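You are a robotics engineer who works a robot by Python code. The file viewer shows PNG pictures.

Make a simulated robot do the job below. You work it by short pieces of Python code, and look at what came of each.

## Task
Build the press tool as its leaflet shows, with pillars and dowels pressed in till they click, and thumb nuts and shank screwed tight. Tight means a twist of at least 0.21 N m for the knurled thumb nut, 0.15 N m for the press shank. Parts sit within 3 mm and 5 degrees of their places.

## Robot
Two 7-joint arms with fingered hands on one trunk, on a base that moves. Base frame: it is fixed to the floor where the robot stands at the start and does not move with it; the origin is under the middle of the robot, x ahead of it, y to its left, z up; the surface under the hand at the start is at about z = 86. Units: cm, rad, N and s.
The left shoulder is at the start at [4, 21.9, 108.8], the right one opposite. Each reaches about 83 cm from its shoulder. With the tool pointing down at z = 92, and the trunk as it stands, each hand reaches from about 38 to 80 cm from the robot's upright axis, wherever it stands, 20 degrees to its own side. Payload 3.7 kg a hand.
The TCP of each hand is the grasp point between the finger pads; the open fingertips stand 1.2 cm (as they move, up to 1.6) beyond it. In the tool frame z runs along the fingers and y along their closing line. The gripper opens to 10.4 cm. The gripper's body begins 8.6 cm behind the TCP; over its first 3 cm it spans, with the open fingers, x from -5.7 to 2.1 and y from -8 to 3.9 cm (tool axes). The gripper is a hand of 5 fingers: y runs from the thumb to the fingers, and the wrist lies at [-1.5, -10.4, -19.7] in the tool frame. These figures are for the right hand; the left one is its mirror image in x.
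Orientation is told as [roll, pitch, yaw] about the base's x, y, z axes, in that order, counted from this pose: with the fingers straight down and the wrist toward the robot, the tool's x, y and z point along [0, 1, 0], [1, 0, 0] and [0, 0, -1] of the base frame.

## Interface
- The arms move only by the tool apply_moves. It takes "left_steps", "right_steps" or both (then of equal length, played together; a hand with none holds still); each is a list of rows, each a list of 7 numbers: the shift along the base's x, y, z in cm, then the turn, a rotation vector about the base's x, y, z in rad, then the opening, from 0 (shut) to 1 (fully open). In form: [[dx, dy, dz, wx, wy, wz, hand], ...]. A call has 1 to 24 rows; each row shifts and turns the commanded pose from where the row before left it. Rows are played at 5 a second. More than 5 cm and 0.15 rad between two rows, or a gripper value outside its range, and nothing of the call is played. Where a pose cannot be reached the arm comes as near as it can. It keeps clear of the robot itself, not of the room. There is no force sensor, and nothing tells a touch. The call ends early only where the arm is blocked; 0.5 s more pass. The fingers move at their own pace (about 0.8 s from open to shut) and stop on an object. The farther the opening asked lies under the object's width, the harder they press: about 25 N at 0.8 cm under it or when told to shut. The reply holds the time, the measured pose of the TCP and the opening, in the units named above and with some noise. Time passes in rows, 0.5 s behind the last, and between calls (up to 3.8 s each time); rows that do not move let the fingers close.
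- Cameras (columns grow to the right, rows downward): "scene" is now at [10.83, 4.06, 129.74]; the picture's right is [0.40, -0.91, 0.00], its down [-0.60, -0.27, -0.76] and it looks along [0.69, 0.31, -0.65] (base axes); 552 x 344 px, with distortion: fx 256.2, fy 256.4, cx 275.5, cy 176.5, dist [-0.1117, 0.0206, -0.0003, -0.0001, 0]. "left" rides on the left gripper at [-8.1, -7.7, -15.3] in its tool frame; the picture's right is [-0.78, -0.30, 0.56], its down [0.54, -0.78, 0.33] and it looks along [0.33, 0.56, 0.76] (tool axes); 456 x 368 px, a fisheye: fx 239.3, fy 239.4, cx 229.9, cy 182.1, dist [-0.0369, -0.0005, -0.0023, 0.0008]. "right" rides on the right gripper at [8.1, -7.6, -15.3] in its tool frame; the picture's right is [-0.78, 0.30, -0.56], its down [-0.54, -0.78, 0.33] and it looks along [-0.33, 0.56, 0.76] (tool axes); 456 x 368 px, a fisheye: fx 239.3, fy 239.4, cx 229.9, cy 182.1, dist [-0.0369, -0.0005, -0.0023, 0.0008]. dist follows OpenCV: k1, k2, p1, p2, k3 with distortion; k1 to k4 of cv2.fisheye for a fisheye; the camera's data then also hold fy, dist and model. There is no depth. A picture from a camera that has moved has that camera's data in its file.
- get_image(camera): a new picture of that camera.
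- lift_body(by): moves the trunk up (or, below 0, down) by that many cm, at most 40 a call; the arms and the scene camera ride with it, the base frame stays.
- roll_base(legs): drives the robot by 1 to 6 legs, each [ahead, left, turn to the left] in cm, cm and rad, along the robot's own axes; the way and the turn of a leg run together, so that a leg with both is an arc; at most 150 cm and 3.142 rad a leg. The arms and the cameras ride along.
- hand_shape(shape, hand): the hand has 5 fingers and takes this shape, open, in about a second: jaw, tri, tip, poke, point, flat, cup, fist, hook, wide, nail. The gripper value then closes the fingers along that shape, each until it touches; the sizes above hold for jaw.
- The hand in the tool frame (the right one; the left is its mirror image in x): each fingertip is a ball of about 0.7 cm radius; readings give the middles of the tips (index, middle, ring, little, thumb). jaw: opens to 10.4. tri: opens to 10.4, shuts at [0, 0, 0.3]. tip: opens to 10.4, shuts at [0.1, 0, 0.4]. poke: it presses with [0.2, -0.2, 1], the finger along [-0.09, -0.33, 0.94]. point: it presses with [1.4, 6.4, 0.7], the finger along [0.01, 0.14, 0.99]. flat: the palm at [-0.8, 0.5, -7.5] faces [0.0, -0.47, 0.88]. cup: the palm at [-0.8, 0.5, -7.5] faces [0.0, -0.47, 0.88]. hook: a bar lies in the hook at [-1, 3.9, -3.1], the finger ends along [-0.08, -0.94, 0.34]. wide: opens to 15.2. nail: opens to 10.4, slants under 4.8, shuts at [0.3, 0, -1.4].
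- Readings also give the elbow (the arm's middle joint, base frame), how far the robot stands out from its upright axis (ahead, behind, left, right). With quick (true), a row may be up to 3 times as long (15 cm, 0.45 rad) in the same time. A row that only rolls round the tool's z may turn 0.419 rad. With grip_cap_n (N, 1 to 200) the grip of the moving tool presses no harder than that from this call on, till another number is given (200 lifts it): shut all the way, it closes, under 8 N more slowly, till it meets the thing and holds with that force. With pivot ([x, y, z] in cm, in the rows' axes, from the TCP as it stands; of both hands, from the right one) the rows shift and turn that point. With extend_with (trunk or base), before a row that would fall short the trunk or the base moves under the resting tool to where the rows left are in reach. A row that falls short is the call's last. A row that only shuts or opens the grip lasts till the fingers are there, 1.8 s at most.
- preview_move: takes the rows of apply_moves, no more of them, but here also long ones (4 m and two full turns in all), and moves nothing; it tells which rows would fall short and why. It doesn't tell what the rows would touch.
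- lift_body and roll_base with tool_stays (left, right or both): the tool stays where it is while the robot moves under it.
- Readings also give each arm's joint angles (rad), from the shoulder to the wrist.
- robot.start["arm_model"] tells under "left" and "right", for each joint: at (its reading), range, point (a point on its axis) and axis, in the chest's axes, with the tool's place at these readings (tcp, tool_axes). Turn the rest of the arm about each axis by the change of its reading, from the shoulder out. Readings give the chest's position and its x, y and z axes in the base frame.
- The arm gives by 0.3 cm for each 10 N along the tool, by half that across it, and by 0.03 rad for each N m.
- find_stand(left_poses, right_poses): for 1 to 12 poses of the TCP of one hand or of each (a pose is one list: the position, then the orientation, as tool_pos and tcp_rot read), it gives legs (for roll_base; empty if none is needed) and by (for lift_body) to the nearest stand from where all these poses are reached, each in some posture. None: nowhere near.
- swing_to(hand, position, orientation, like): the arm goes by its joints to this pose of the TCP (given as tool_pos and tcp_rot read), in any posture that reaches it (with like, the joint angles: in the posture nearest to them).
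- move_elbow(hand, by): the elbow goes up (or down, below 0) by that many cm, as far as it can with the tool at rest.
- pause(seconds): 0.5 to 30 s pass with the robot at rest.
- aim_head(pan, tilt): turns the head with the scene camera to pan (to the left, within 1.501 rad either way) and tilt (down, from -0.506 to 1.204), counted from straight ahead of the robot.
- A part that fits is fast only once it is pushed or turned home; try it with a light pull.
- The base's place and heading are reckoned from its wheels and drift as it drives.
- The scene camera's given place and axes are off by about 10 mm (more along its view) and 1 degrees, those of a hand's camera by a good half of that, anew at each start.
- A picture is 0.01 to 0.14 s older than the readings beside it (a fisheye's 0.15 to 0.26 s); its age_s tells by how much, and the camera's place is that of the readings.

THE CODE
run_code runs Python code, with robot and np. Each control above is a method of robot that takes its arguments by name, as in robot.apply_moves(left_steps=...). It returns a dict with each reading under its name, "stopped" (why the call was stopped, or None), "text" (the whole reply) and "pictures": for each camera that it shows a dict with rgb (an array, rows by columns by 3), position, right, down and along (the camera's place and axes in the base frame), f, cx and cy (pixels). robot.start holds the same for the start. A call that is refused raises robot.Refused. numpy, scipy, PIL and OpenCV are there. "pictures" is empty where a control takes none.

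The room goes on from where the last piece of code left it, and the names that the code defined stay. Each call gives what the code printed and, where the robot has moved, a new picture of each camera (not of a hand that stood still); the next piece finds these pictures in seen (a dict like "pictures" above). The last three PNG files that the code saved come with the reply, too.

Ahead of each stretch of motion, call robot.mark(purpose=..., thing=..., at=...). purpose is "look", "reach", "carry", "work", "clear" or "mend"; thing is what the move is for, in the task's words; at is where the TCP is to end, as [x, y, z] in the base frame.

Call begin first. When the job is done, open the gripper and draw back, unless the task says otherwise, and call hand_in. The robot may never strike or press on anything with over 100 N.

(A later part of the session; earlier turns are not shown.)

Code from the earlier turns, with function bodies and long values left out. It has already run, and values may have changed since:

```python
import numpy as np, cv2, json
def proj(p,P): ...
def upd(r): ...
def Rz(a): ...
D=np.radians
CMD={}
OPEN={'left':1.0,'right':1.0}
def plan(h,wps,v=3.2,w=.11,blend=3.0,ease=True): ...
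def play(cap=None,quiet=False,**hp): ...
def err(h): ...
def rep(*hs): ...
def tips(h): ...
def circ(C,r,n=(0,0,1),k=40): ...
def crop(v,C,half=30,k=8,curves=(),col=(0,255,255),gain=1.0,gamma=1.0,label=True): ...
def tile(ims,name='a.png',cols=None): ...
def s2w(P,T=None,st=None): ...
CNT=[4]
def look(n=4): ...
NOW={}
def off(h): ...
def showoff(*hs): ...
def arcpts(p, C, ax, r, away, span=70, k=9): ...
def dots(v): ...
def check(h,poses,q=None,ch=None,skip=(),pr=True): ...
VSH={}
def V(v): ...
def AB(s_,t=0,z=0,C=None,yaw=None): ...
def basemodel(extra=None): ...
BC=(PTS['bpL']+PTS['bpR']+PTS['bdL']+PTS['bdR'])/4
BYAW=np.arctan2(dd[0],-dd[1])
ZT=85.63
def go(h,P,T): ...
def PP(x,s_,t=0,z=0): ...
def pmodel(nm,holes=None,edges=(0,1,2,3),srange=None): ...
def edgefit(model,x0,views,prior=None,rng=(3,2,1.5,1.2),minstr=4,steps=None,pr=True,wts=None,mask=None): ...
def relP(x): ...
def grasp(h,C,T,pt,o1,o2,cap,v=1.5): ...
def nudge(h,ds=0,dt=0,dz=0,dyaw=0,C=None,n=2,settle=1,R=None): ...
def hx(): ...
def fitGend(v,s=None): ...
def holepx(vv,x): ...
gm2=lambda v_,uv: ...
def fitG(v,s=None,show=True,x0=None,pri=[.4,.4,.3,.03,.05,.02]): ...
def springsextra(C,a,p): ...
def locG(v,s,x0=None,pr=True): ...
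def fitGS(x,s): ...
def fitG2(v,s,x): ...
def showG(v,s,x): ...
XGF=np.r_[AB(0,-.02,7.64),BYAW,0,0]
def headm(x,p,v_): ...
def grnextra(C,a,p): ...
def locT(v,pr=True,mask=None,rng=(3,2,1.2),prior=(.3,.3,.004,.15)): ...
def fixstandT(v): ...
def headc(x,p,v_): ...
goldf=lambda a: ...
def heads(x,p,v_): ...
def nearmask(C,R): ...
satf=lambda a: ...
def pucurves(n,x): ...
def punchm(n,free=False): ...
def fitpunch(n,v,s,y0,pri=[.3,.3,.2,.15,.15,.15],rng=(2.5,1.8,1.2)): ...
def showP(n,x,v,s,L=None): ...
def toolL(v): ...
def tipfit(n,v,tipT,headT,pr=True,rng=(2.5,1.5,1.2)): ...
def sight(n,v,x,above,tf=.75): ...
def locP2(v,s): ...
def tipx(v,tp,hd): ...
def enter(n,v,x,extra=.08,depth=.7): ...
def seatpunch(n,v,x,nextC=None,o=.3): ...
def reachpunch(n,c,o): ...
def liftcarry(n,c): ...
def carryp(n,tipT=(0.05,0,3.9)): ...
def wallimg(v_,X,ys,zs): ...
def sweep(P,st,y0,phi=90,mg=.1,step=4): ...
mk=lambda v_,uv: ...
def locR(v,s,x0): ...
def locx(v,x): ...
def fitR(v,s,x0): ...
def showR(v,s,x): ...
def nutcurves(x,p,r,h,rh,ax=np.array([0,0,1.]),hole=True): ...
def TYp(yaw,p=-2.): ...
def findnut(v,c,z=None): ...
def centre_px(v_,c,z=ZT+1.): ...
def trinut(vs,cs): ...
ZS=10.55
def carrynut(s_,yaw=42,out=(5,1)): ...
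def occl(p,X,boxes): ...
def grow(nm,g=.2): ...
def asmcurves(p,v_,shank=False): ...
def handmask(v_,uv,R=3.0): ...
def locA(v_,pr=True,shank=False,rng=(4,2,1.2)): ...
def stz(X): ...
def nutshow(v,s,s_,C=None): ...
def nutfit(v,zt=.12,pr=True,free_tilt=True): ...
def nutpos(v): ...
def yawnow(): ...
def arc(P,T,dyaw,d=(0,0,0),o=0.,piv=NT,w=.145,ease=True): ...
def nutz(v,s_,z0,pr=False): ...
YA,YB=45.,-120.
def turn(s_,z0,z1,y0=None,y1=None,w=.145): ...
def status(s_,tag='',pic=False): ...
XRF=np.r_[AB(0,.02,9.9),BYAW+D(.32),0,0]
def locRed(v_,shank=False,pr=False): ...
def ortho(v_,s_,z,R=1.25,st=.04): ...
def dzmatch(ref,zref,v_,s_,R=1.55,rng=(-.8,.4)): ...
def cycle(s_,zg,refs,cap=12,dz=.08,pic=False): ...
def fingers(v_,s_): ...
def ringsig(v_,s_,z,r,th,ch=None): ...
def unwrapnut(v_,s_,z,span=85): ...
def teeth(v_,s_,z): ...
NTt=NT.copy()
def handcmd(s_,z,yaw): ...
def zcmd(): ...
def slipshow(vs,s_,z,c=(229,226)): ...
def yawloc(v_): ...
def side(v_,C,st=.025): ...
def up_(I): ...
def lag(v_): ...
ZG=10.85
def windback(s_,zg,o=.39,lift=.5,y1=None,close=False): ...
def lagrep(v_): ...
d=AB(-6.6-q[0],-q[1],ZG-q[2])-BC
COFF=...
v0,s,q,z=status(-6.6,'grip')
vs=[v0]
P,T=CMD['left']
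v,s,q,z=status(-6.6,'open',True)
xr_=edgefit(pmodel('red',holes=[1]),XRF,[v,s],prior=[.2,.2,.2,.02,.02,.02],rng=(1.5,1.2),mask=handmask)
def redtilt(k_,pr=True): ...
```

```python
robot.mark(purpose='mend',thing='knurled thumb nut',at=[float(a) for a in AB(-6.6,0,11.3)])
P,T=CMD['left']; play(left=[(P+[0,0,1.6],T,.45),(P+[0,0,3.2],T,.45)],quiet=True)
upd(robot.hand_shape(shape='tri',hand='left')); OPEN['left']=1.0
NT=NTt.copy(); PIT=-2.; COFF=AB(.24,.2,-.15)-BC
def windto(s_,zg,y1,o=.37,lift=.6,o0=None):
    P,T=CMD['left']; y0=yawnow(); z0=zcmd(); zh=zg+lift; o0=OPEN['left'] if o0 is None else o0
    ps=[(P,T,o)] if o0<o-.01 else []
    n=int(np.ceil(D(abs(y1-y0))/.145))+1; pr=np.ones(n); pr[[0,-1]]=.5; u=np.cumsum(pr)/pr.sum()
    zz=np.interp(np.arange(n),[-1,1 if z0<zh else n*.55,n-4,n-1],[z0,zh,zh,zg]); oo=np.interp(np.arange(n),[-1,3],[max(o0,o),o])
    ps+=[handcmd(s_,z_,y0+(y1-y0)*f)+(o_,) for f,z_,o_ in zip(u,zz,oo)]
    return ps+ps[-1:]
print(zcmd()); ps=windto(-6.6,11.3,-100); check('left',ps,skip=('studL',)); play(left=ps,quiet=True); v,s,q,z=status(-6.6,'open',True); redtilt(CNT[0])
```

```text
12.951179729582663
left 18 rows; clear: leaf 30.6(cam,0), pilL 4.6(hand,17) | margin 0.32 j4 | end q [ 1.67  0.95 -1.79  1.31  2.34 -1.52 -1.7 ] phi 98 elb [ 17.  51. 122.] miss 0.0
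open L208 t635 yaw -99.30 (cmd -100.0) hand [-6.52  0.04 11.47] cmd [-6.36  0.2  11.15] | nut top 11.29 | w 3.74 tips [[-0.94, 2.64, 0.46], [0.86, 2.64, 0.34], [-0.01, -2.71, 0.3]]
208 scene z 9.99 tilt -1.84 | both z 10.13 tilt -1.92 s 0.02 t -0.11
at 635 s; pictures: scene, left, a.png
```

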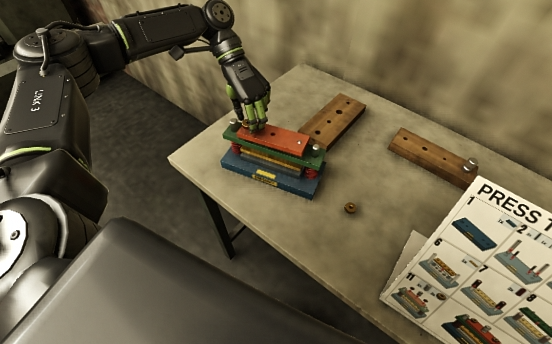

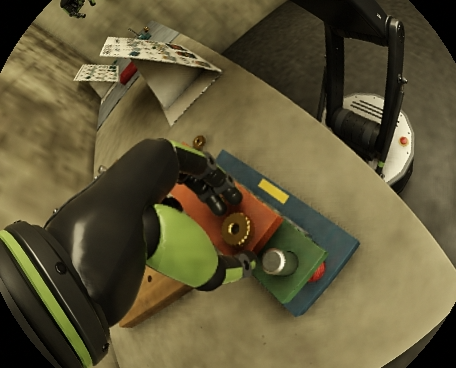

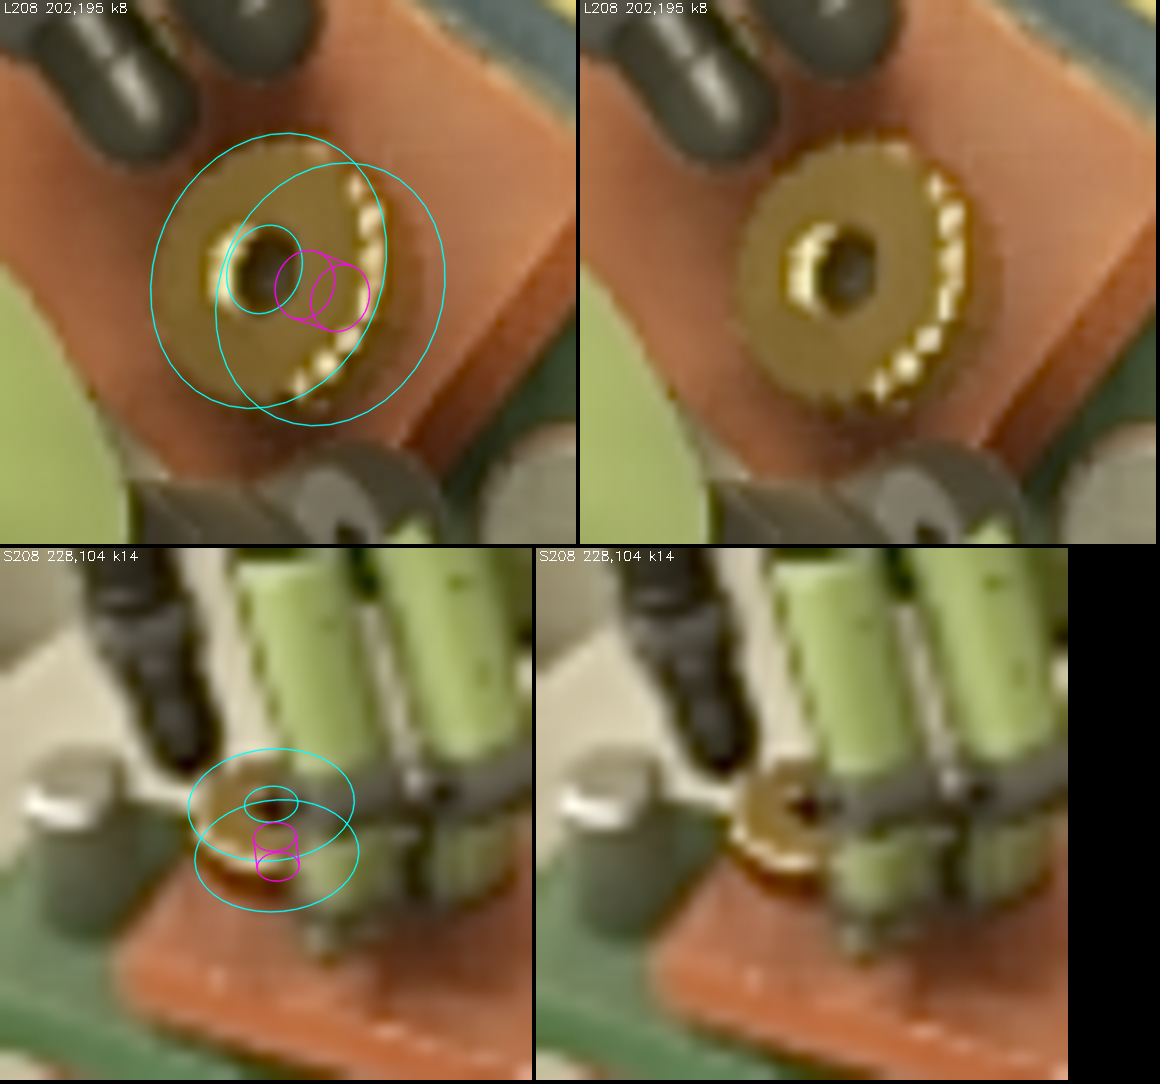

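```python
COFF=AB(.2,.17,-.28)-BC; ZG=11.15
def turn(s_,z0,z1,y0=None,y1=None,w=.145):
    y0=YA if y0 is None else y0; y1=YB if y1 is None else y1; n=int(np.ceil(abs(D(y0-y1))/w))+1; pr=np.ones(n); pr[[0,-1]]=.5; u=np.cumsum(pr)/pr.sum()
    return [handcmd(s_,z0+(z1-z0)*f,y0+(y1-y0)*f)+(0.,) for f in u]
P,T=handcmd(-6.6,ZG,-100); play(left=[(P,T,.36),(P,T,0.)],cap=14,quiet=True); v,s,q,z=status(-6.6,'grip')
p2=turn(-6.6,ZG,ZG,-100,-30); play(left=p2+p2[-1:],quiet=True); v,s,q,z=status(-6.6,'-30',True); print(lagrep(v)); redtilt(CNT[0])
tile([crop('S%d'%k_,AB(6.6,0,10),(16,14),12,gamma=.7) for k_ in(161,190,202,207,CNT[0])]+[crop('L%d'%k_,AB(6.6,0,10),(16,14),12,gamma=.7) for k_ in(161,190,202,207,CNT[0])],'b.png',cols=5)
```

```text
grip L209 t636 yaw -100.27 (cmd -100.0) hand [-6.62 -0.05 11.13] cmd [-6.4   0.17 10.87] | nut top 11.23 | w 2.02 tips [[-0.88, 1.68, 0.45], [0.91, 1.86, 0.4], [0.04, -1.76, 0.28]]
-30 L210 t639 yaw -30.82 (cmd -30.0) hand [-6.59 -0.06 11.03] cmd [-6.4   0.17 10.87] | nut top 11.15 | w 1.89 tips [[-0.88, 1.68, 0.45], [0.91, 1.86, 0.4], [0.31, -1.84, 0.34]]
lag cam -0.47 reading -0.44 loc -0.80
210 scene z 9.97 tilt -1.37 | both z 9.93 tilt -0.76 s 0.02 t 0.04
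at 639 s; pictures: scene, left, a.png, b.png
```

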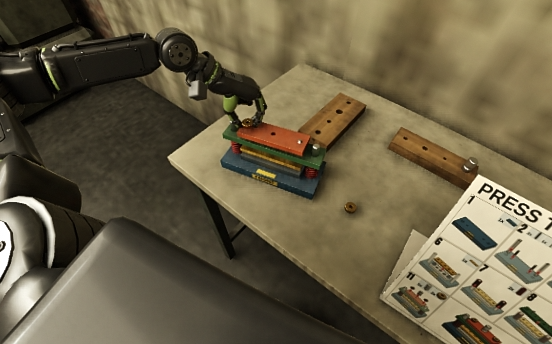

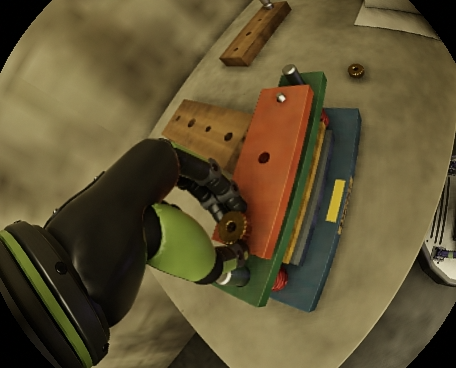

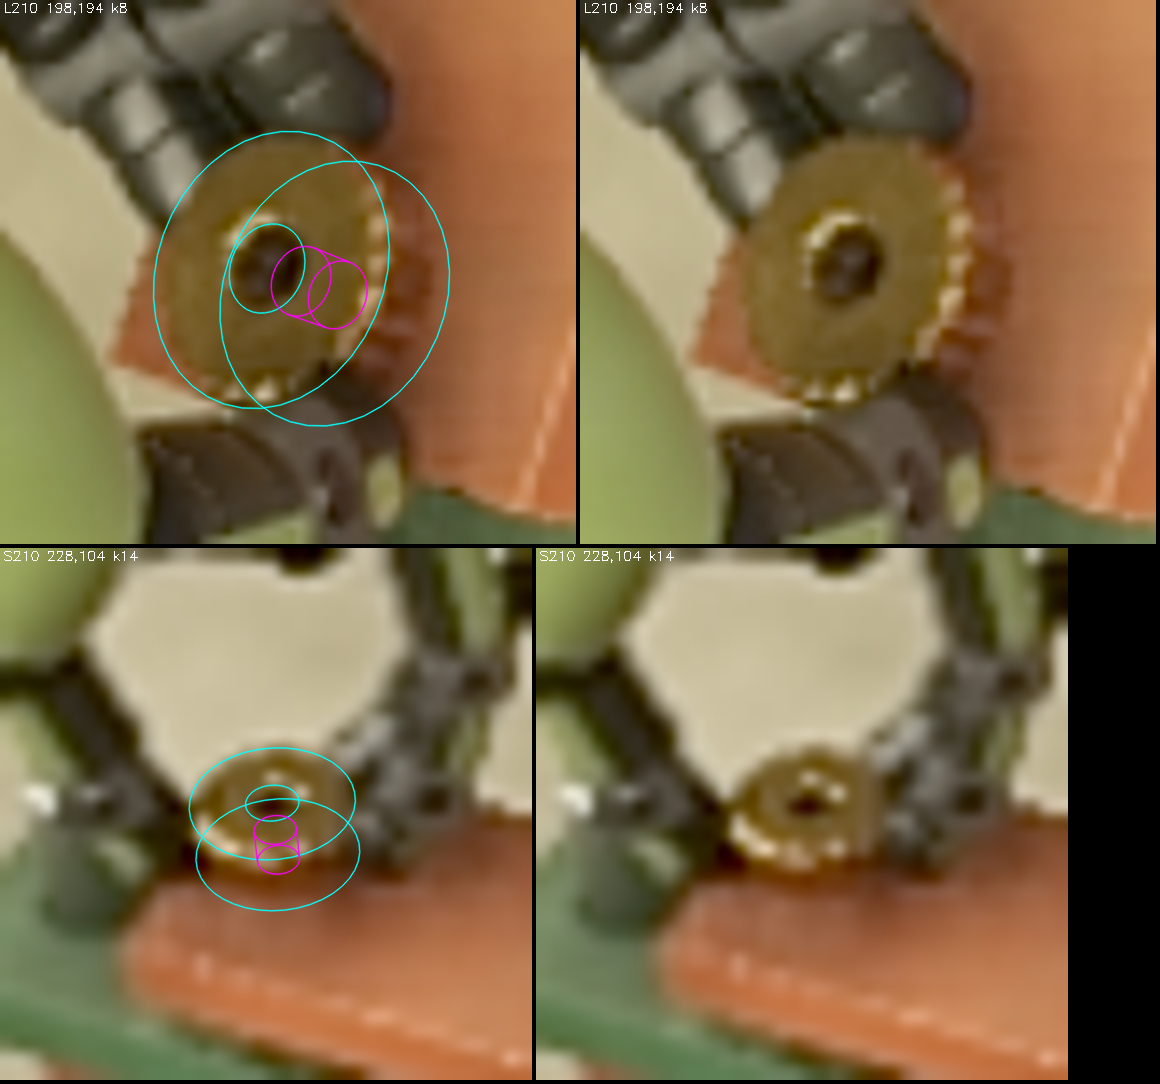

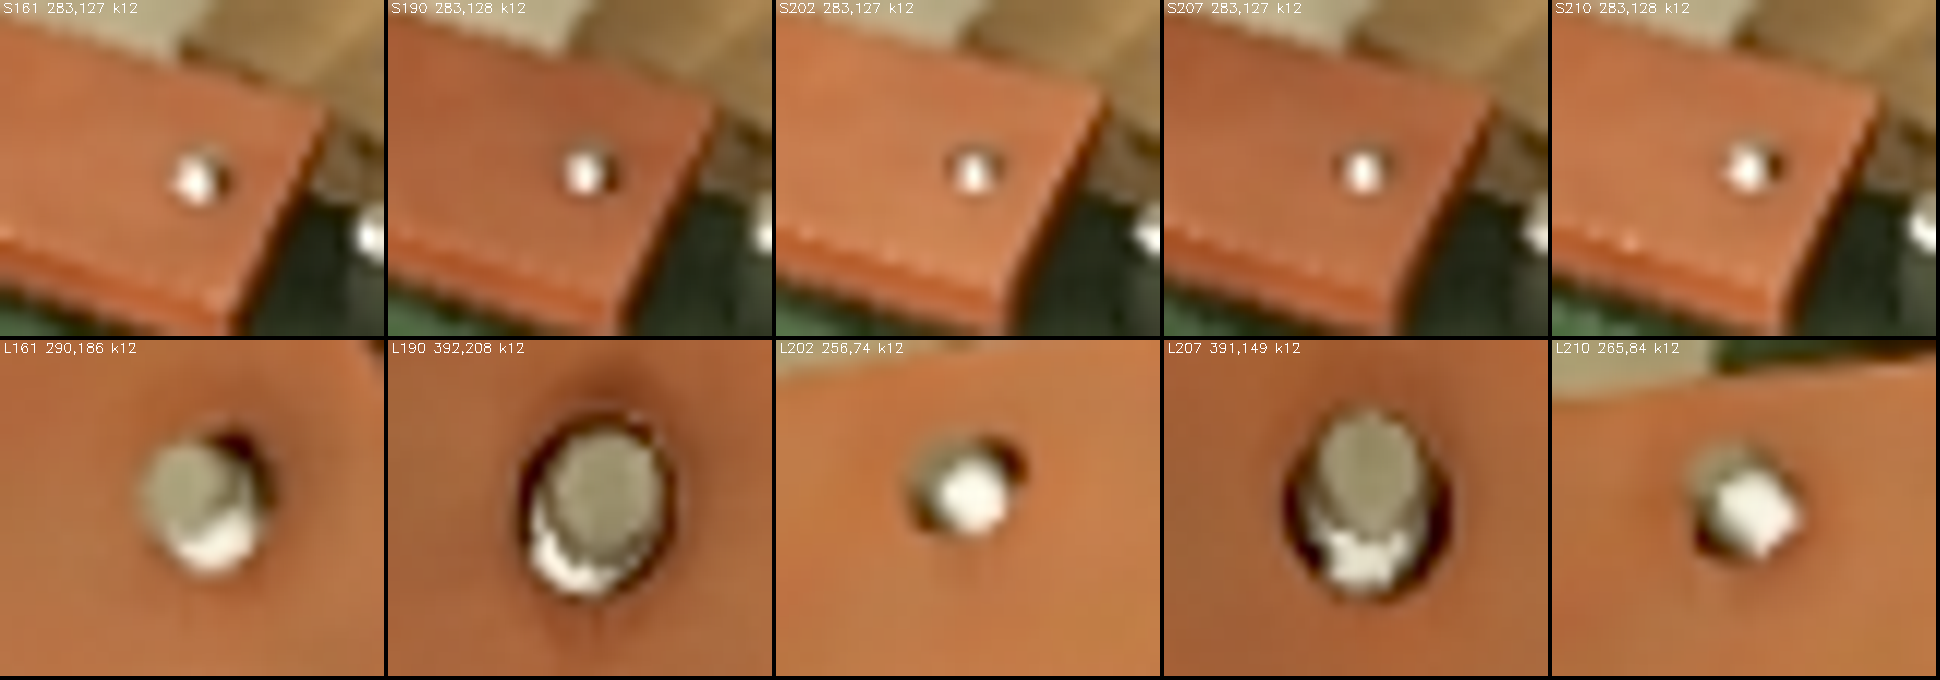

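```python
def prot(v_,s_=6.6):
    """height of the stud tip over the red plate, from the hand view"""
    locA(v_,pr=False); a=np.linspace(0,2*np.pi,21)[:-1]
    def mt(y,p,vv):
        C=AB(s_+y[0],y[1],ZS); d=(C-p['position'])*[1,1,0]; d/=np.linalg.norm(d); return [arcpts(p,C,np.array([0,0,1.]),.34,d,85,15)]
    y=edgefit(mt,[0,0],[v_],prior=[.2,.2],rng=(2,1.5,1.2),pr=False)
    m=pmodel('red',holes=[1]); near=lambda v_,uv:~nearmask(AB(s_,0,9.9),7.2)(v_,uv)&handmask(v_,uv)
    f=lambda x:np.r_[AB(x[0],x[1],x[2]),BYAW+x[3],x[4],0]
    x=edgefit(lambda x,p,vv:m(f(x),p,vv),[0,0,9.92,0,0],[v_],prior=[.06,.06,.2,.01,.03],rng=(2,1.5,1.2),mask=handmask,pr=False); H=stz(PP(f(x),s_))
    o=stz(V(v_)['position']); S_=np.array([s_+y[0],y[1],ZS]); r=S_-o; t=(H-o)[:2]@r[:2]/(r[:2]@r[:2]); return round((o+r*t)[2]-H[2],2)
p2=turn(-6.6,ZG,ZG+.12,-30,-7); play(left=p2+p2[-1:],quiet=True); v,s,q,z=status(-6.6,'-7'); print(lagrep(v)); redtilt(CNT[0]); redtilt(169)
print([(v_,prot(v_)) for v_ in('L169','L170','L200','L201','L202','L210',v)])
tile([crop('L%d'%k_,AB(6.6,0,10),(22,20),10,gamma=.7) for k_ in(169,CNT[0],210,202)]+[crop('S%d'%k_,AB(6.6,0,9),(22,20),10,gamma=.7) for k_ in(169,CNT[0],210,202)],'b.png',cols=4)
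```

```text
-7 L211 t640 yaw -8.34 (cmd -7.0) hand [-7.13  0.25 11.02] cmd [-6.4   0.17 10.99] | nut top 11.16 | w 1.77 tips [[-0.86, 1.79, 0.35], [0.87, 1.21, 0.3], [0.37, -1.65, 0.18]]
lag cam -0.61 reading -0.63 loc -1.34
211 scene z 9.94 tilt -0.98 | both z 9.96 tilt -0.38 s 0.08 t 0.02
169 scene z 9.92 tilt -0.89 | both z 9.94 tilt -0.01 s 0.07 t 0.02
[('L169', np.float64(0.52)), ('L170', np.float64(0.51)), ('L200', np.float64(0.39)), ('L201', np.float64(0.37)), ('L202', np.float64(0.2)), ('L210', np.float64(0.44)), ('L211', np.float64(0.46))]
at 640 s; pictures: scene, left, b.png
```

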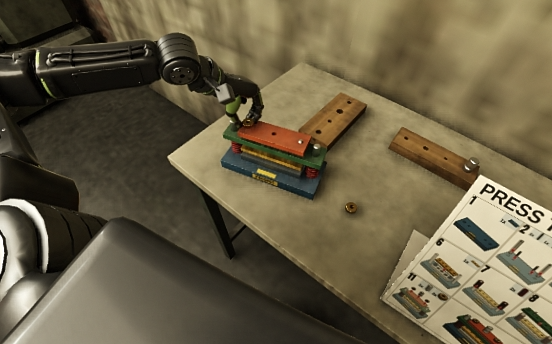

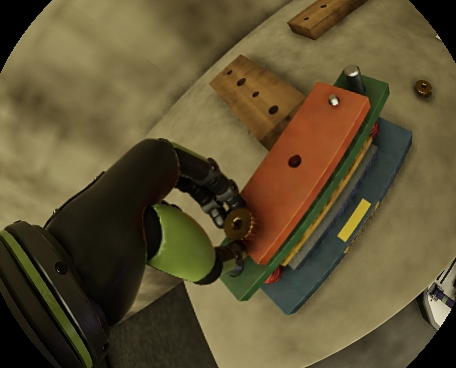

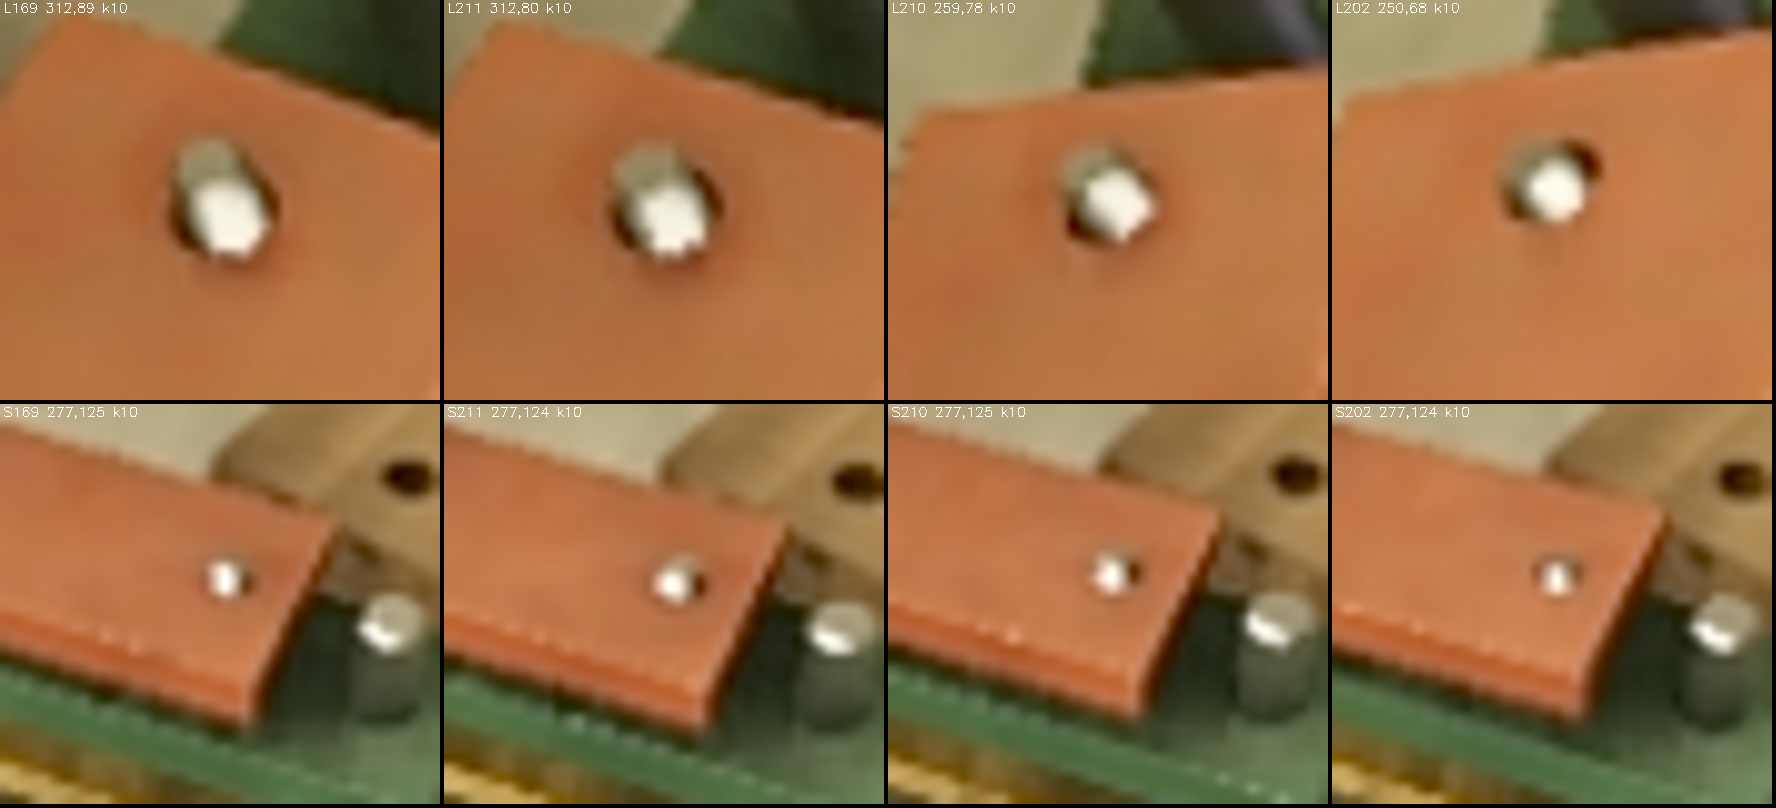

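```python
robot.mark(purpose='clear',thing='knurled thumb nut',at=[float(a) for a in AB(-6.6,0,14.5)])
P,T=CMD['left']; play(left=[(P+[0,0,.25],T,.25),(P+[0,0,.7],T,.38),(P+[0,0,1.8],T,.39),(P+[0,0,3.],T,.39),(P+[0,0,3.],T,.39)],quiet=True); k=look(); v='L%d'%k; showoff('left'); redtilt(k); print(prot(v)); locA(v); print(nutz(v,-6.6,11.2))
tile([crop('L%d'%k_,AB(6.6,0,10),(22,20),10,gamma=.7) for k_ in(169,k)]+[crop(v,AB(-6.6,0,10.6),(22,20),10,gamma=.6),crop('S%d'%k,AB(-6.6,0,10.6),(22,20),10,gamma=.6)],'b.png',cols=4)
NA=np.array([47.8,10.2,ZT])
P,Tc=go('left',NA+[0,0,4.6],TYp(-12)); P0=CMD['left'][0]
ps=plan('left',[(P0+[3,-18,1.5],None,.39),(P+[0,0,5],Tc,.39),(P,Tc,.39)],v=3,blend=[6,2]); ps+=ps[-1:]; Q=check('left',ps); print(np.array([s2w(p_[0]) for p_ in ps]).round(1))
```

```text
left cam-derived [ 42.95  39.63 102.87] [ 0.22 -2.   -6.04] minus cmd [-0.09  0.12  0.33] [ 0.22 -0.02  0.09]
212 scene z 9.93 tilt -1.09 | both z 9.96 tilt -0.12 s 0.09 t 0.01
0.44
locA L212 [ 0.15 -0.06  0.13] 0.46 deg n 167 sd [0.01 0.01 0.02]
[11.2   0.   -0.01]
left 16 rows; clear: leaf 7.8(cam,15), pilR 5.4(hand,9) | margin 0.30 j4 | end q [ 1.55  0.43 -1.97  2.03  0.63 -1.05  1.51] phi 103 elb [ 30.  41. 120.] miss 0.0
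[[ 44.   38.2 102.6]
 [ 44.3  36.  102.8]
 [ 44.7  33.1 103. ]
 [ 45.2  30.3 103.3]
 [ 45.6  27.4 103.5]
 [ 46.   24.5 103.6]
 [ 46.4  21.7 103.1]
 [ 46.8  19.1 102. ]
 [ 47.1  16.7 100.4]
 [ 47.4  14.4  98.5]
 [ 47.6  12.2  96.7]
 [ 47.8  10.4  94.5]
 [ 47.9  10.1  92. ]
 [ 47.9  10.1  90.4]
 [ 47.9  10.1  89.9]
 [ 47.9  10.1  89.9]]
at 642 s; pictures: scene, left, b.png
```

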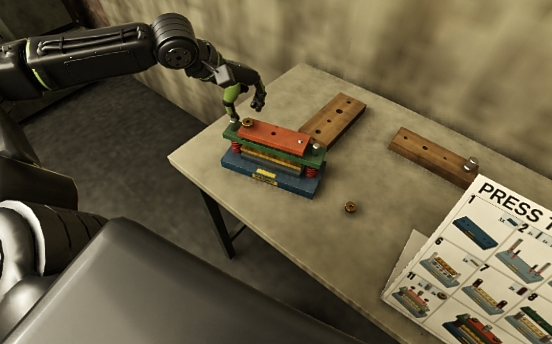

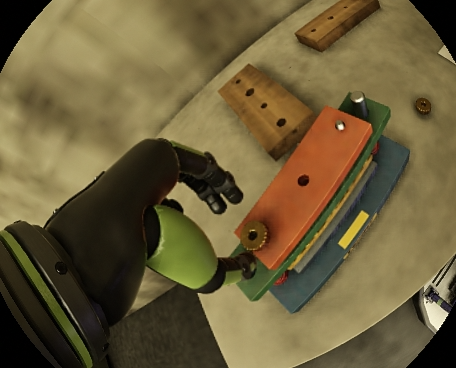

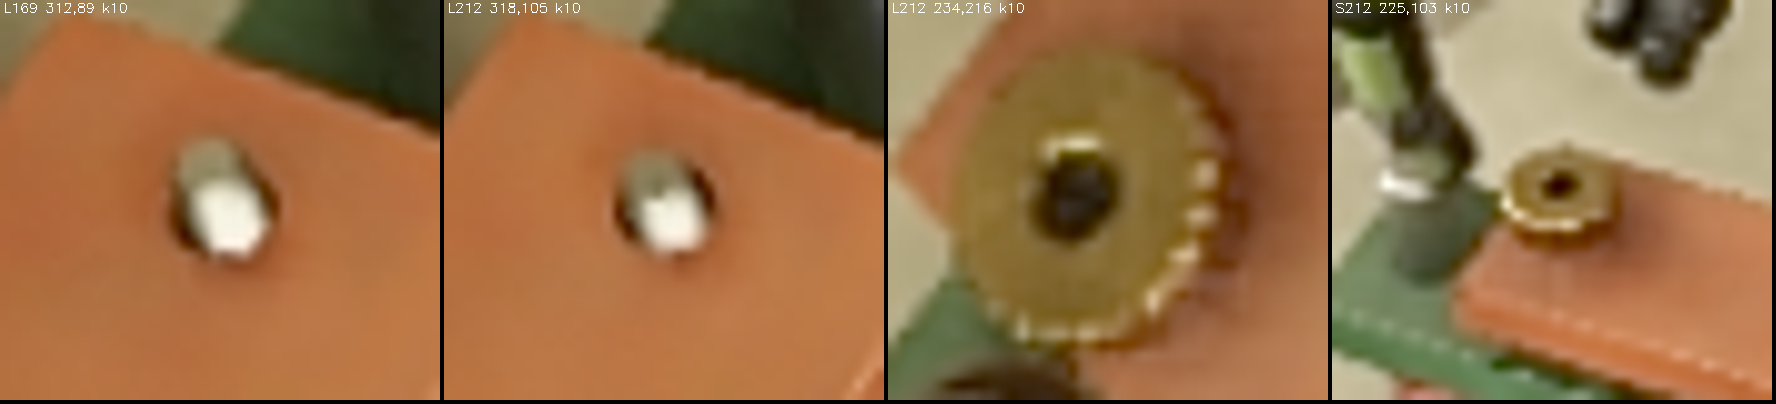

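```python
robot.mark(purpose='reach',thing='knurled thumb nut',at=[47.8,10.2,87.1])
play(left=ps); k=look(); showoff('left'); v='L%d'%k; s='S%d'%k
p=V(v); im=np.asarray(p['rgb'],float); uv0=proj(p,NA+[0,0,1.33]); print(uv0)
best=None
for dx in(-.4,0,.4):
    for dy in(-.4,0,.4):
        x=edgefit(lambda x,p,v_:nutcurves(np.r_[x[:2],ZT+1.37],p,1.38,1.,.46),NA[:2]+[dx,dy],[v],prior=[.5,.5],rng=(3,2,1.2),mask=mk,pr=False); a,n_,w=edgefit.tg[v]
        uv=np.vstack([proj(p,c) for c in nutcurves(np.r_[x,ZT+1.37],p,1.38,1.,.46)]); sc=(w*np.exp(-((uv-a)*n_).sum(1)**2/.5)).sum()
        if best is None or sc>best[0]: best=(sc,x)
xn=np.r_[best[1],ZT+1.37]; print(best, s2w(*NOW['left'])[0])
tile([crop(v,xn-[0,0,.5],(24,22),10,lambda p:nutcurves(xn,p,1.38,1.,.46),gamma=.6),crop(v,xn-[0,0,.5],(24,22),10,gamma=.6)])
P,Tc=go('left',xn+[0,0,.13],TYp(-12)); check('left',plan('left',[(P,Tc)]))
```

```text
t645.6 left [47.31, 10.52, 90.36] rpy [ -0.17  -1.95 -11.23] err [-0.21 -0.03  0.46] [ 0.06  0.07 -0.03] w 4.11 elb [29.81, 41.08, 120.29] q [1.57, 0.43, -1.97, 2.04, 0.64, -1.06, 1.52] chestz 121.2
left cam-derived [47.39 10.45 90.08] [ -0.09  -2.05 -11.06] minus cmd [-0.13 -0.1   0.19] [ 0.12 -0.05  0.15]
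[249.7  236.48]
(np.float64(30.915171744245196), array([47.91, 10.17])) [47.75  9.98 90.08]
left 1 rows; clear: leaf 7.1(cam,0), table 4.4(hand,0), pilR 5.9(hand,0) | margin 0.53 j4 | end q [ 1.49  0.42 -2.01  1.98  0.55 -1.02  1.54] phi 103 elb [ 30.  40. 118.] miss 0.0
at 646 s; pictures: scene, left, a.png
```

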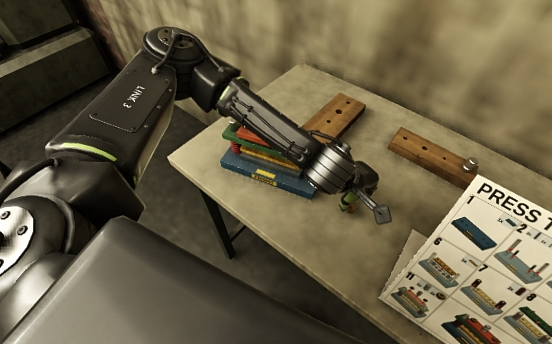

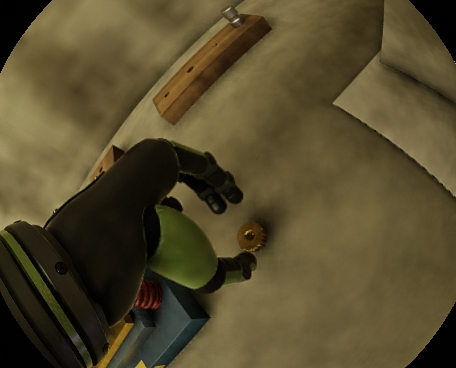

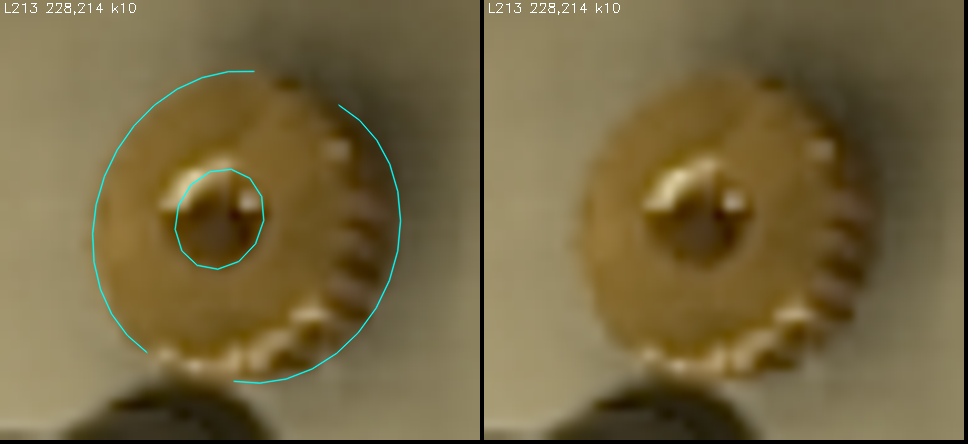

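```python
c=np.r_[xn[:2],ZT+1.08]
vs=grasp('left',c,TYp(-12),(0,.06,.37),.39,.38,8); v=vs[0]
Pw,Tw=s2w(*NOW['left']); print(Pw)
for z in(86.9,87.1):
    x=edgefit(lambda x,p,v_:nutcurves(np.r_[x[:2],z],p,1.36,1.05,.5),c[:2]+np.array([.5,.35])*(87.05-z),[v],prior=[.4,.4],rng=(4,2,1.5,1.2),mask=mk); print(z,x,Tw.T@(np.r_[x[:2],z]-Pw))
xn=np.r_[x[:2],z]
tile([crop(v,(236,228),(36,34),8,lambda p:nutcurves(xn,p,1.36,1.05,.5)+dots(v),gamma=.6),crop('L163',(236,228),(36,34),8,gamma=.6)])
ps=carrynut(6.6,out=(1,1)); print(np.array([s2w(p_[0]) for p_ in ps]).round(1)[::2])
```

```text
t648.3 left [47.53, 10.87, 87.35] rpy [ -0.17  -1.95 -11.23] err [-0.08  0.11  0.46] [-0.04  0.03  0.04] w 2.29 elb [29.51, 40.7, 118.52] q [1.5, 0.43, -2.0, 2.0, 0.56, -1.03, 1.53] chestz 121.2
left tri [[-0.84, 1.84, 0.42], [0.89, 1.58, 0.39], [2.5, -0.68, -5.72], [3.61, -0.81, -6.38], [-0.04, -1.88, 0.28]]
left cam-derived [47.57 10.91 87.14] [ -0.14  -1.97 -11.15] minus cmd [-0.04  0.14  0.25] [-0.01  0.    0.12]
[47.93 10.43 87.14]
edgefit L214 n28 med0.40 sd [0.015, 0.012]
86.9 [48.03 10.18] [-0.22  0.14  0.25]
edgefit L214 n28 med0.45 sd [0.016, 0.013]
87.1 [47.9  10.09] [-0.33  0.04  0.05]
left 21 rows; clear: leaf 7.1(cam,0), table 4.4(hand,0), pilR 5.8(hand,3), studR 5.0(hand,20) | margin 0.36 j4 | end q [ 1.84  0.65 -1.92  2.12  1.02 -1.57  1.99] phi 106 elb [ 24.  46. 128.] miss 0.0
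[[ 48.   10.3  87. ]
 [ 48.   10.3  88.1]
 [ 48.2  10.5  91.1]
 [ 48.6  10.9  96.7]
 [ 48.8  12.1 102. ]
 [ 48.5  15.7 103.2]
 [ 48.1  19.3 103.2]
 [ 47.8  22.8 103.2]
 [ 47.4  26.1 102.7]
 [ 47.4  26.4 100.8]
 [ 47.4  26.4 100.8]]
at 648 s; pictures: scene, left, a.png
```

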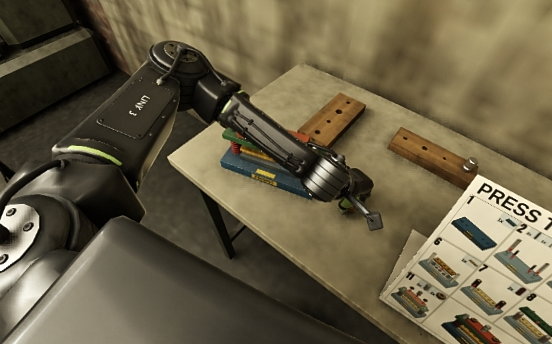

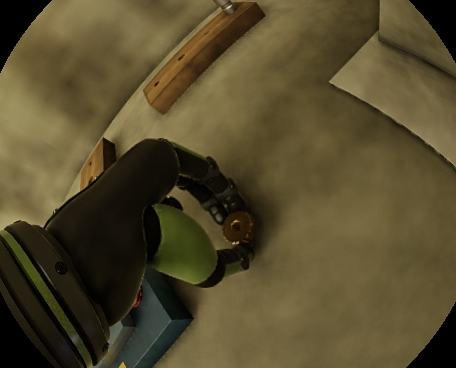

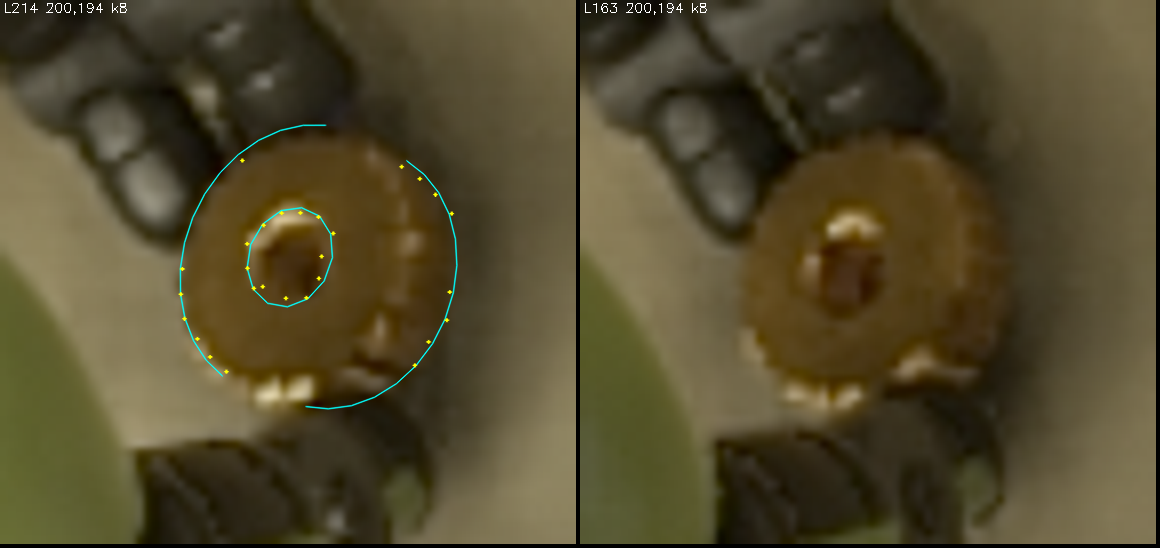

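```python
NT=np.array([-.25,.1,.14]); NH=1.2
ps=carrynut(6.6,yaw=42,out=(1,1)); play(left=ps); k=look(); v='L%d'%k; s='S%d'%k; tips('left'); showoff('left')
locA(v); locA(s); print(nutpos(v)); y,C=nutfit(v,zt=.14,free_tilt=False); nutshow(v,s,6.6,C)
```

```text
left 21 rows; clear: leaf 7.1(cam,0), table 4.4(hand,0), pilR 5.8(hand,3), studR 5.1(hand,20) | margin 0.36 j4 | end q [ 1.84  0.66 -1.92  2.13  1.02 -1.57  1.99] phi 106 elb [ 24.  46. 128.] miss 0.0
t652.8 left [46.5, 27.06, 101.2] rpy [ 0.11 -1.95 42.57] err [-0.07  0.05  0.34] [ 0.03  0.12 -0.18] w 2.05 elb [24.22, 46.15, 128.08] q [1.85, 0.66, -1.92, 2.14, 1.03, -1.57, 2.0] chestz 121.35
left tri [[-0.77, 1.94, 0.44], [0.94, 1.51, 0.42], [2.49, -0.46, -6.64], [3.69, -0.49, -7.05], [-0.01, -1.84, 0.26]]
left cam-derived [ 46.55  27.14 101.  ] [ 0.12 -1.95 42.55] minus cmd [-0.02  0.13  0.14] [ 0.04  0.12 -0.2 ]
locA L215 [ 0.26 -0.16  0.21] 0.27 deg n 91 sd [0.01 0.02 0.03]
locA S215 [ 0.07 -0.03 -0.03] 0.21 deg n 183 sd [0.04 0.04 0.06]
[ 6.39 -0.22 12.22]
edgefit L215 n26 med0.41 sd [0.011, 0.015, 0.009, 0.001, 0.001]
nut tool [-0.31  0.07  1.32] tilt [0. 0.] top [ 6.46 -0.22 12.22]
at 653 s; pictures: scene, left, a.png
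```

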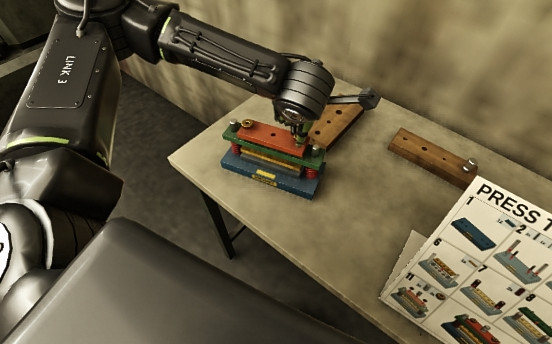

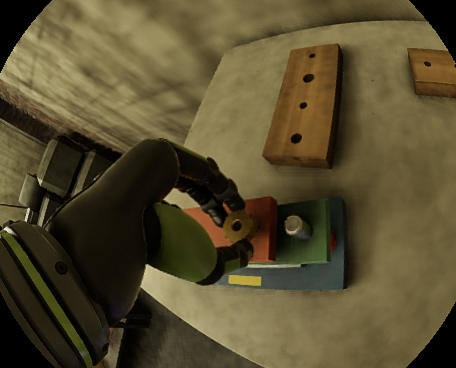

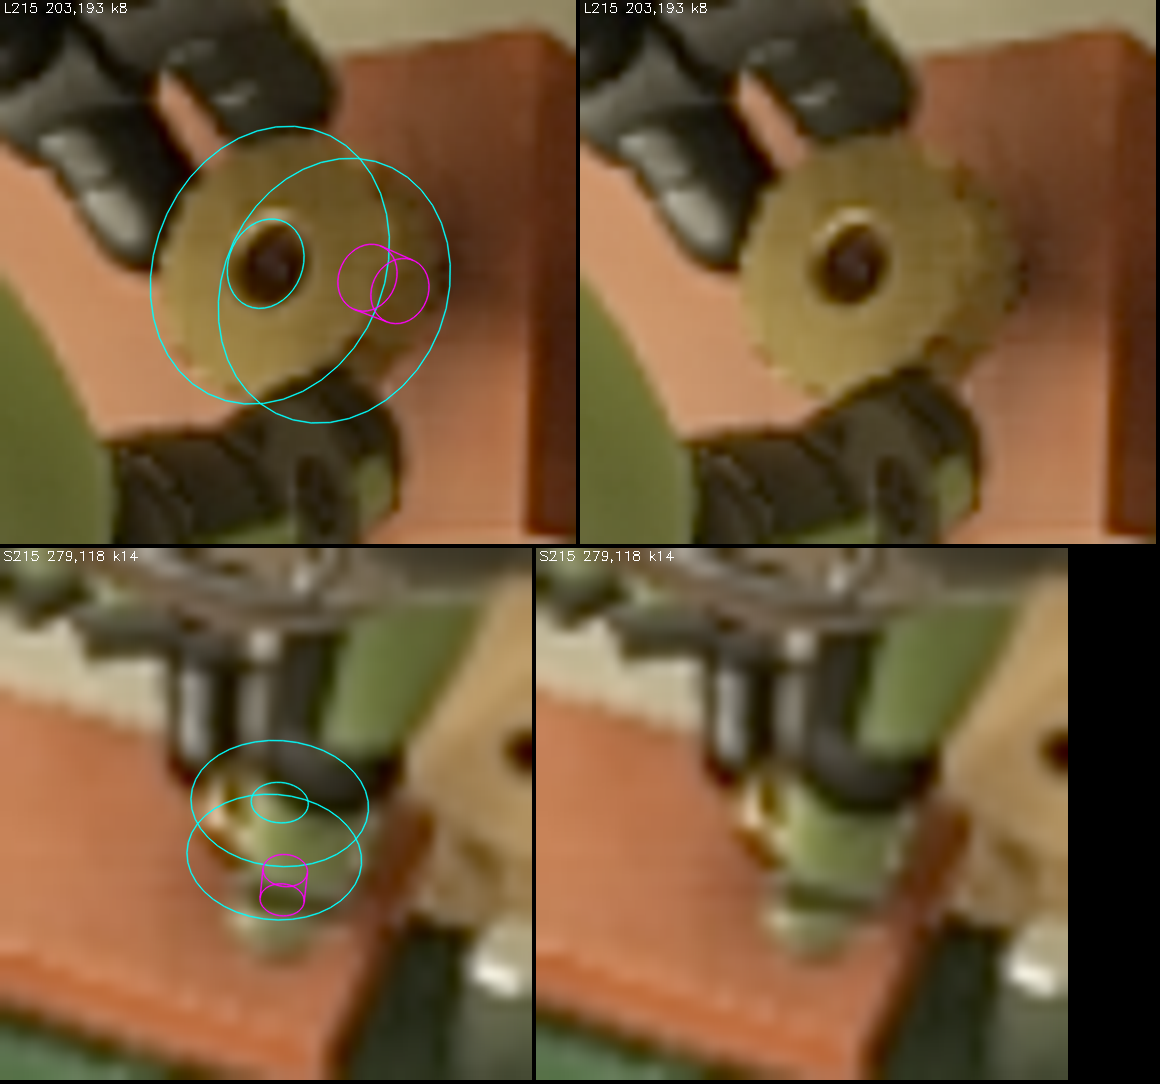

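```python
NT=np.array([-.33,.07,.14]); up=np.array([0,0,1.])
def pilfit(v_,s_=10.5,r=.72):
    def m(y,p,vv):
        C=AB(s_+y[0],y[1],10.25); d=(C-p['position'])*[1,1,0]; d/=np.linalg.norm(d); return [arcpts(p,C-up*.05,up,y[2],d,100,21)]
    return edgefit(m,[0,0,r],[v_],prior=[.2,.2,.03],rng=(2,1.5,1.2),pr=False,mask=handmask)
def studfit(v_,s_=6.6):
    def mt(y,p,vv):
        C=AB(s_+y[0],y[1],ZS); d=(C-p['position'])*[1,1,0]; d/=np.linalg.norm(d); return [arcpts(p,C,up,.34,d,120,21)]
    return edgefit(mt,[0,0],[v_],prior=[.2,.2],rng=(2,1.5,1.2),pr=False)
for v_ in('L160','L161','L164','L190','L212'): locA(v_,pr=False); print(v_,'pillar',pilfit(v_).round(2),'stud',studfit(v_).round(2))
print(v,'pillar',pilfit(v).round(2)); locRed(v,pr=True); locA(v); print(nutpos(v))
tile([crop(v_,AB(9,0,9),(62,50),7,lambda p:asmcurves(p,v_)+[circ(AB(6.6,0,ZS),.33),circ(AB(10.5,0,10.2),.75)],gamma=.7) for v_ in('L160',v)],'b.png')
```

```text
L160 pillar [-0.04  0.02  0.79] stud [ 0.06 -0.06]
L161 pillar [0.02 0.   0.77] stud [ 0.07 -0.09]
L164 pillar [-0.05  0.08  0.72] stud [-0.02 -0.04]
L190 pillar [-0.06  0.08  0.72] stud [-0.03 -0.02]
L212 pillar [-0.03  0.    0.77] stud [-0.14  0.01]
L215 pillar [-0.1   0.03  0.73]
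L215 red shift [0.02 0.01] 0.02 [0.02 0.02] dz 0.21 locA L215 [ 0.26 -0.16  0.21] 0.27 deg n 91 sd [0.01 0.02 0.03]
[ 6.47 -0.21 12.22]
at 653 s; pictures: b.png
```

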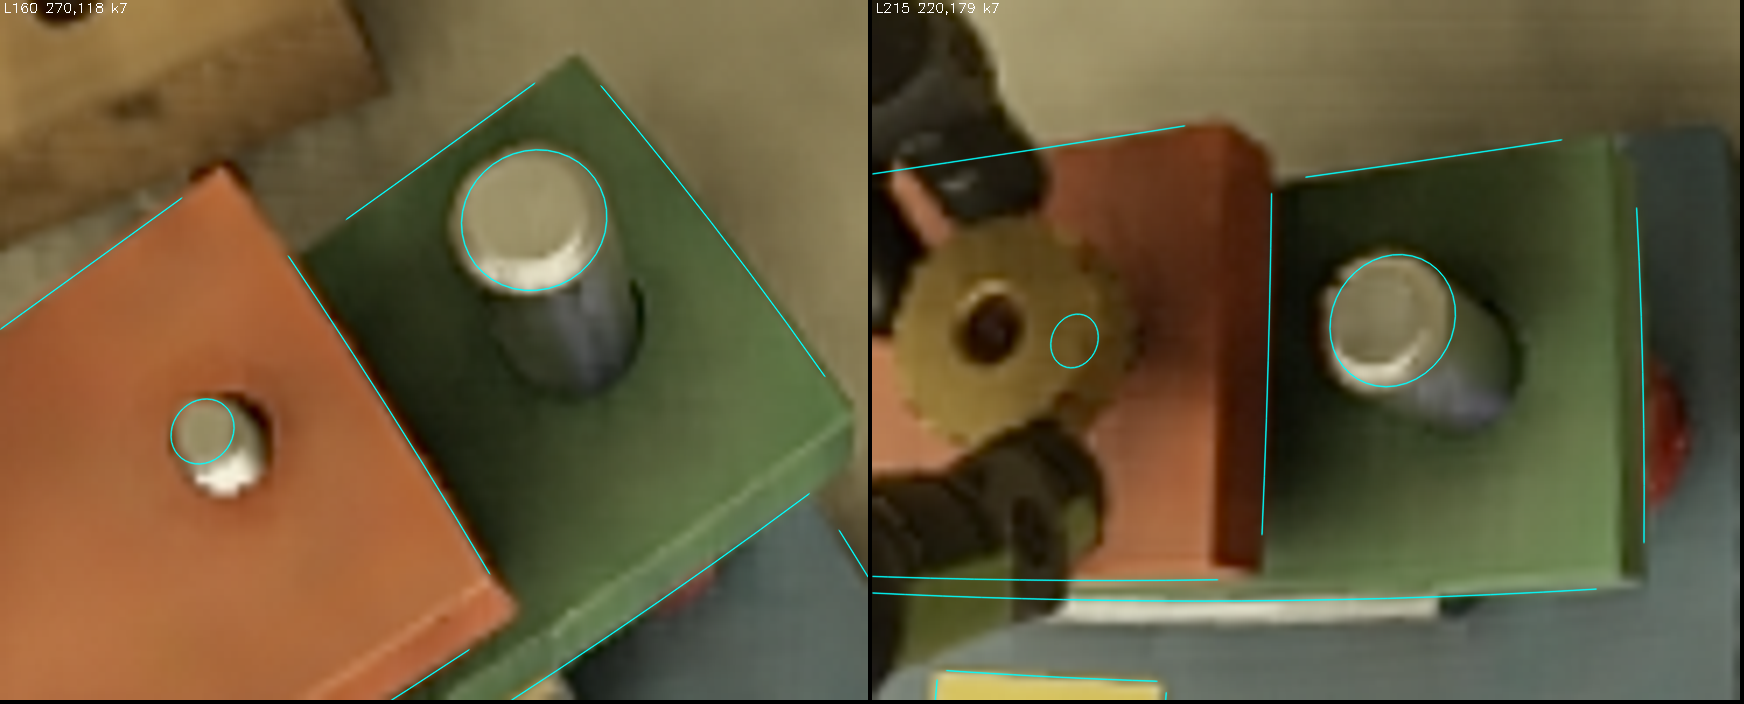

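```python
tg=np.array([6.57,-.05]); q=nutpos(v)
v,s=nudge('left',ds=tg[0]-q[0],dt=tg[1]-q[1],dz=-.22,n=2,settle=2); locA(v); q=nutpos(v); print(q,pilfit(v).round(2)); y,C=nutfit(v,zt=.14,free_tilt=False)
d=AB(*(tg-q[:2]),0)-BC; print('corr',tg-q[:2])
if np.linalg.norm(d)<.16:
    P,T=CMD['left']; e0=off('left')[0].copy(); dz=q[2]-11.52
    play(left=[(P+d-[0,0,dz*f],T,0.) for f in(0.1,.4,.75,1,1,1)],quiet=True); k=look(); v='L%d'%k; s='S%d'%k; print('give',off('left')[0]-e0); tips('left')
    locA(v); locA(s); print(nutpos(v)); y,C=nutfit(v,zt=.14,free_tilt=False); print(nutz(v,6.6,11.7))
nutshow(v,s,6.6,C)
```

```text
left cam-derived [ 46.77  27.13 100.72] [ 0.04 -1.85 42.65] minus cmd [0.01 0.17 0.08] [-0.09  0.14 -0.1 ]
locA L216 [ 0.2  -0.15  0.13] 0.38 deg n 89 sd [0.01 0.02 0.04]
[ 6.58  0.03 12.03] [-0.14  0.05  0.72]
edgefit L216 n25 med0.24 sd [0.011, 0.015, 0.009, 0.001, 0.001]
nut tool [-0.42  0.03  1.27] tilt [-0. -0.] top [ 6.67  0.03 12.03]
corr [-0.01 -0.08]
give [-0.06  0.09  0.31]
left tri [[-0.78, 1.83, 0.4], [0.76, 1.41, 0.48], [2.49, -0.46, -6.64], [3.69, -0.49, -7.05], [0.0, -1.81, 0.32]]
locA L217 [ 0.18 -0.06  0.24] 0.22 deg n 86 sd [0.01 0.02 0.03]
locA S217 [ 0.05 -0.08  0.01] 0.17 deg n 182 sd [0.04 0.04 0.06]
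[ 6.56 -0.06 11.72]
edgefit L217 n27 med0.37 sd [0.011, 0.014, 0.009, 0.001, 0.001]
nut tool [-0.44  0.15  1.3 ] tilt [-0.  0.] top [ 6.63  0.06 11.72]
[11.81  0.    0.03]
at 655 s; pictures: scene, left, a.png
```

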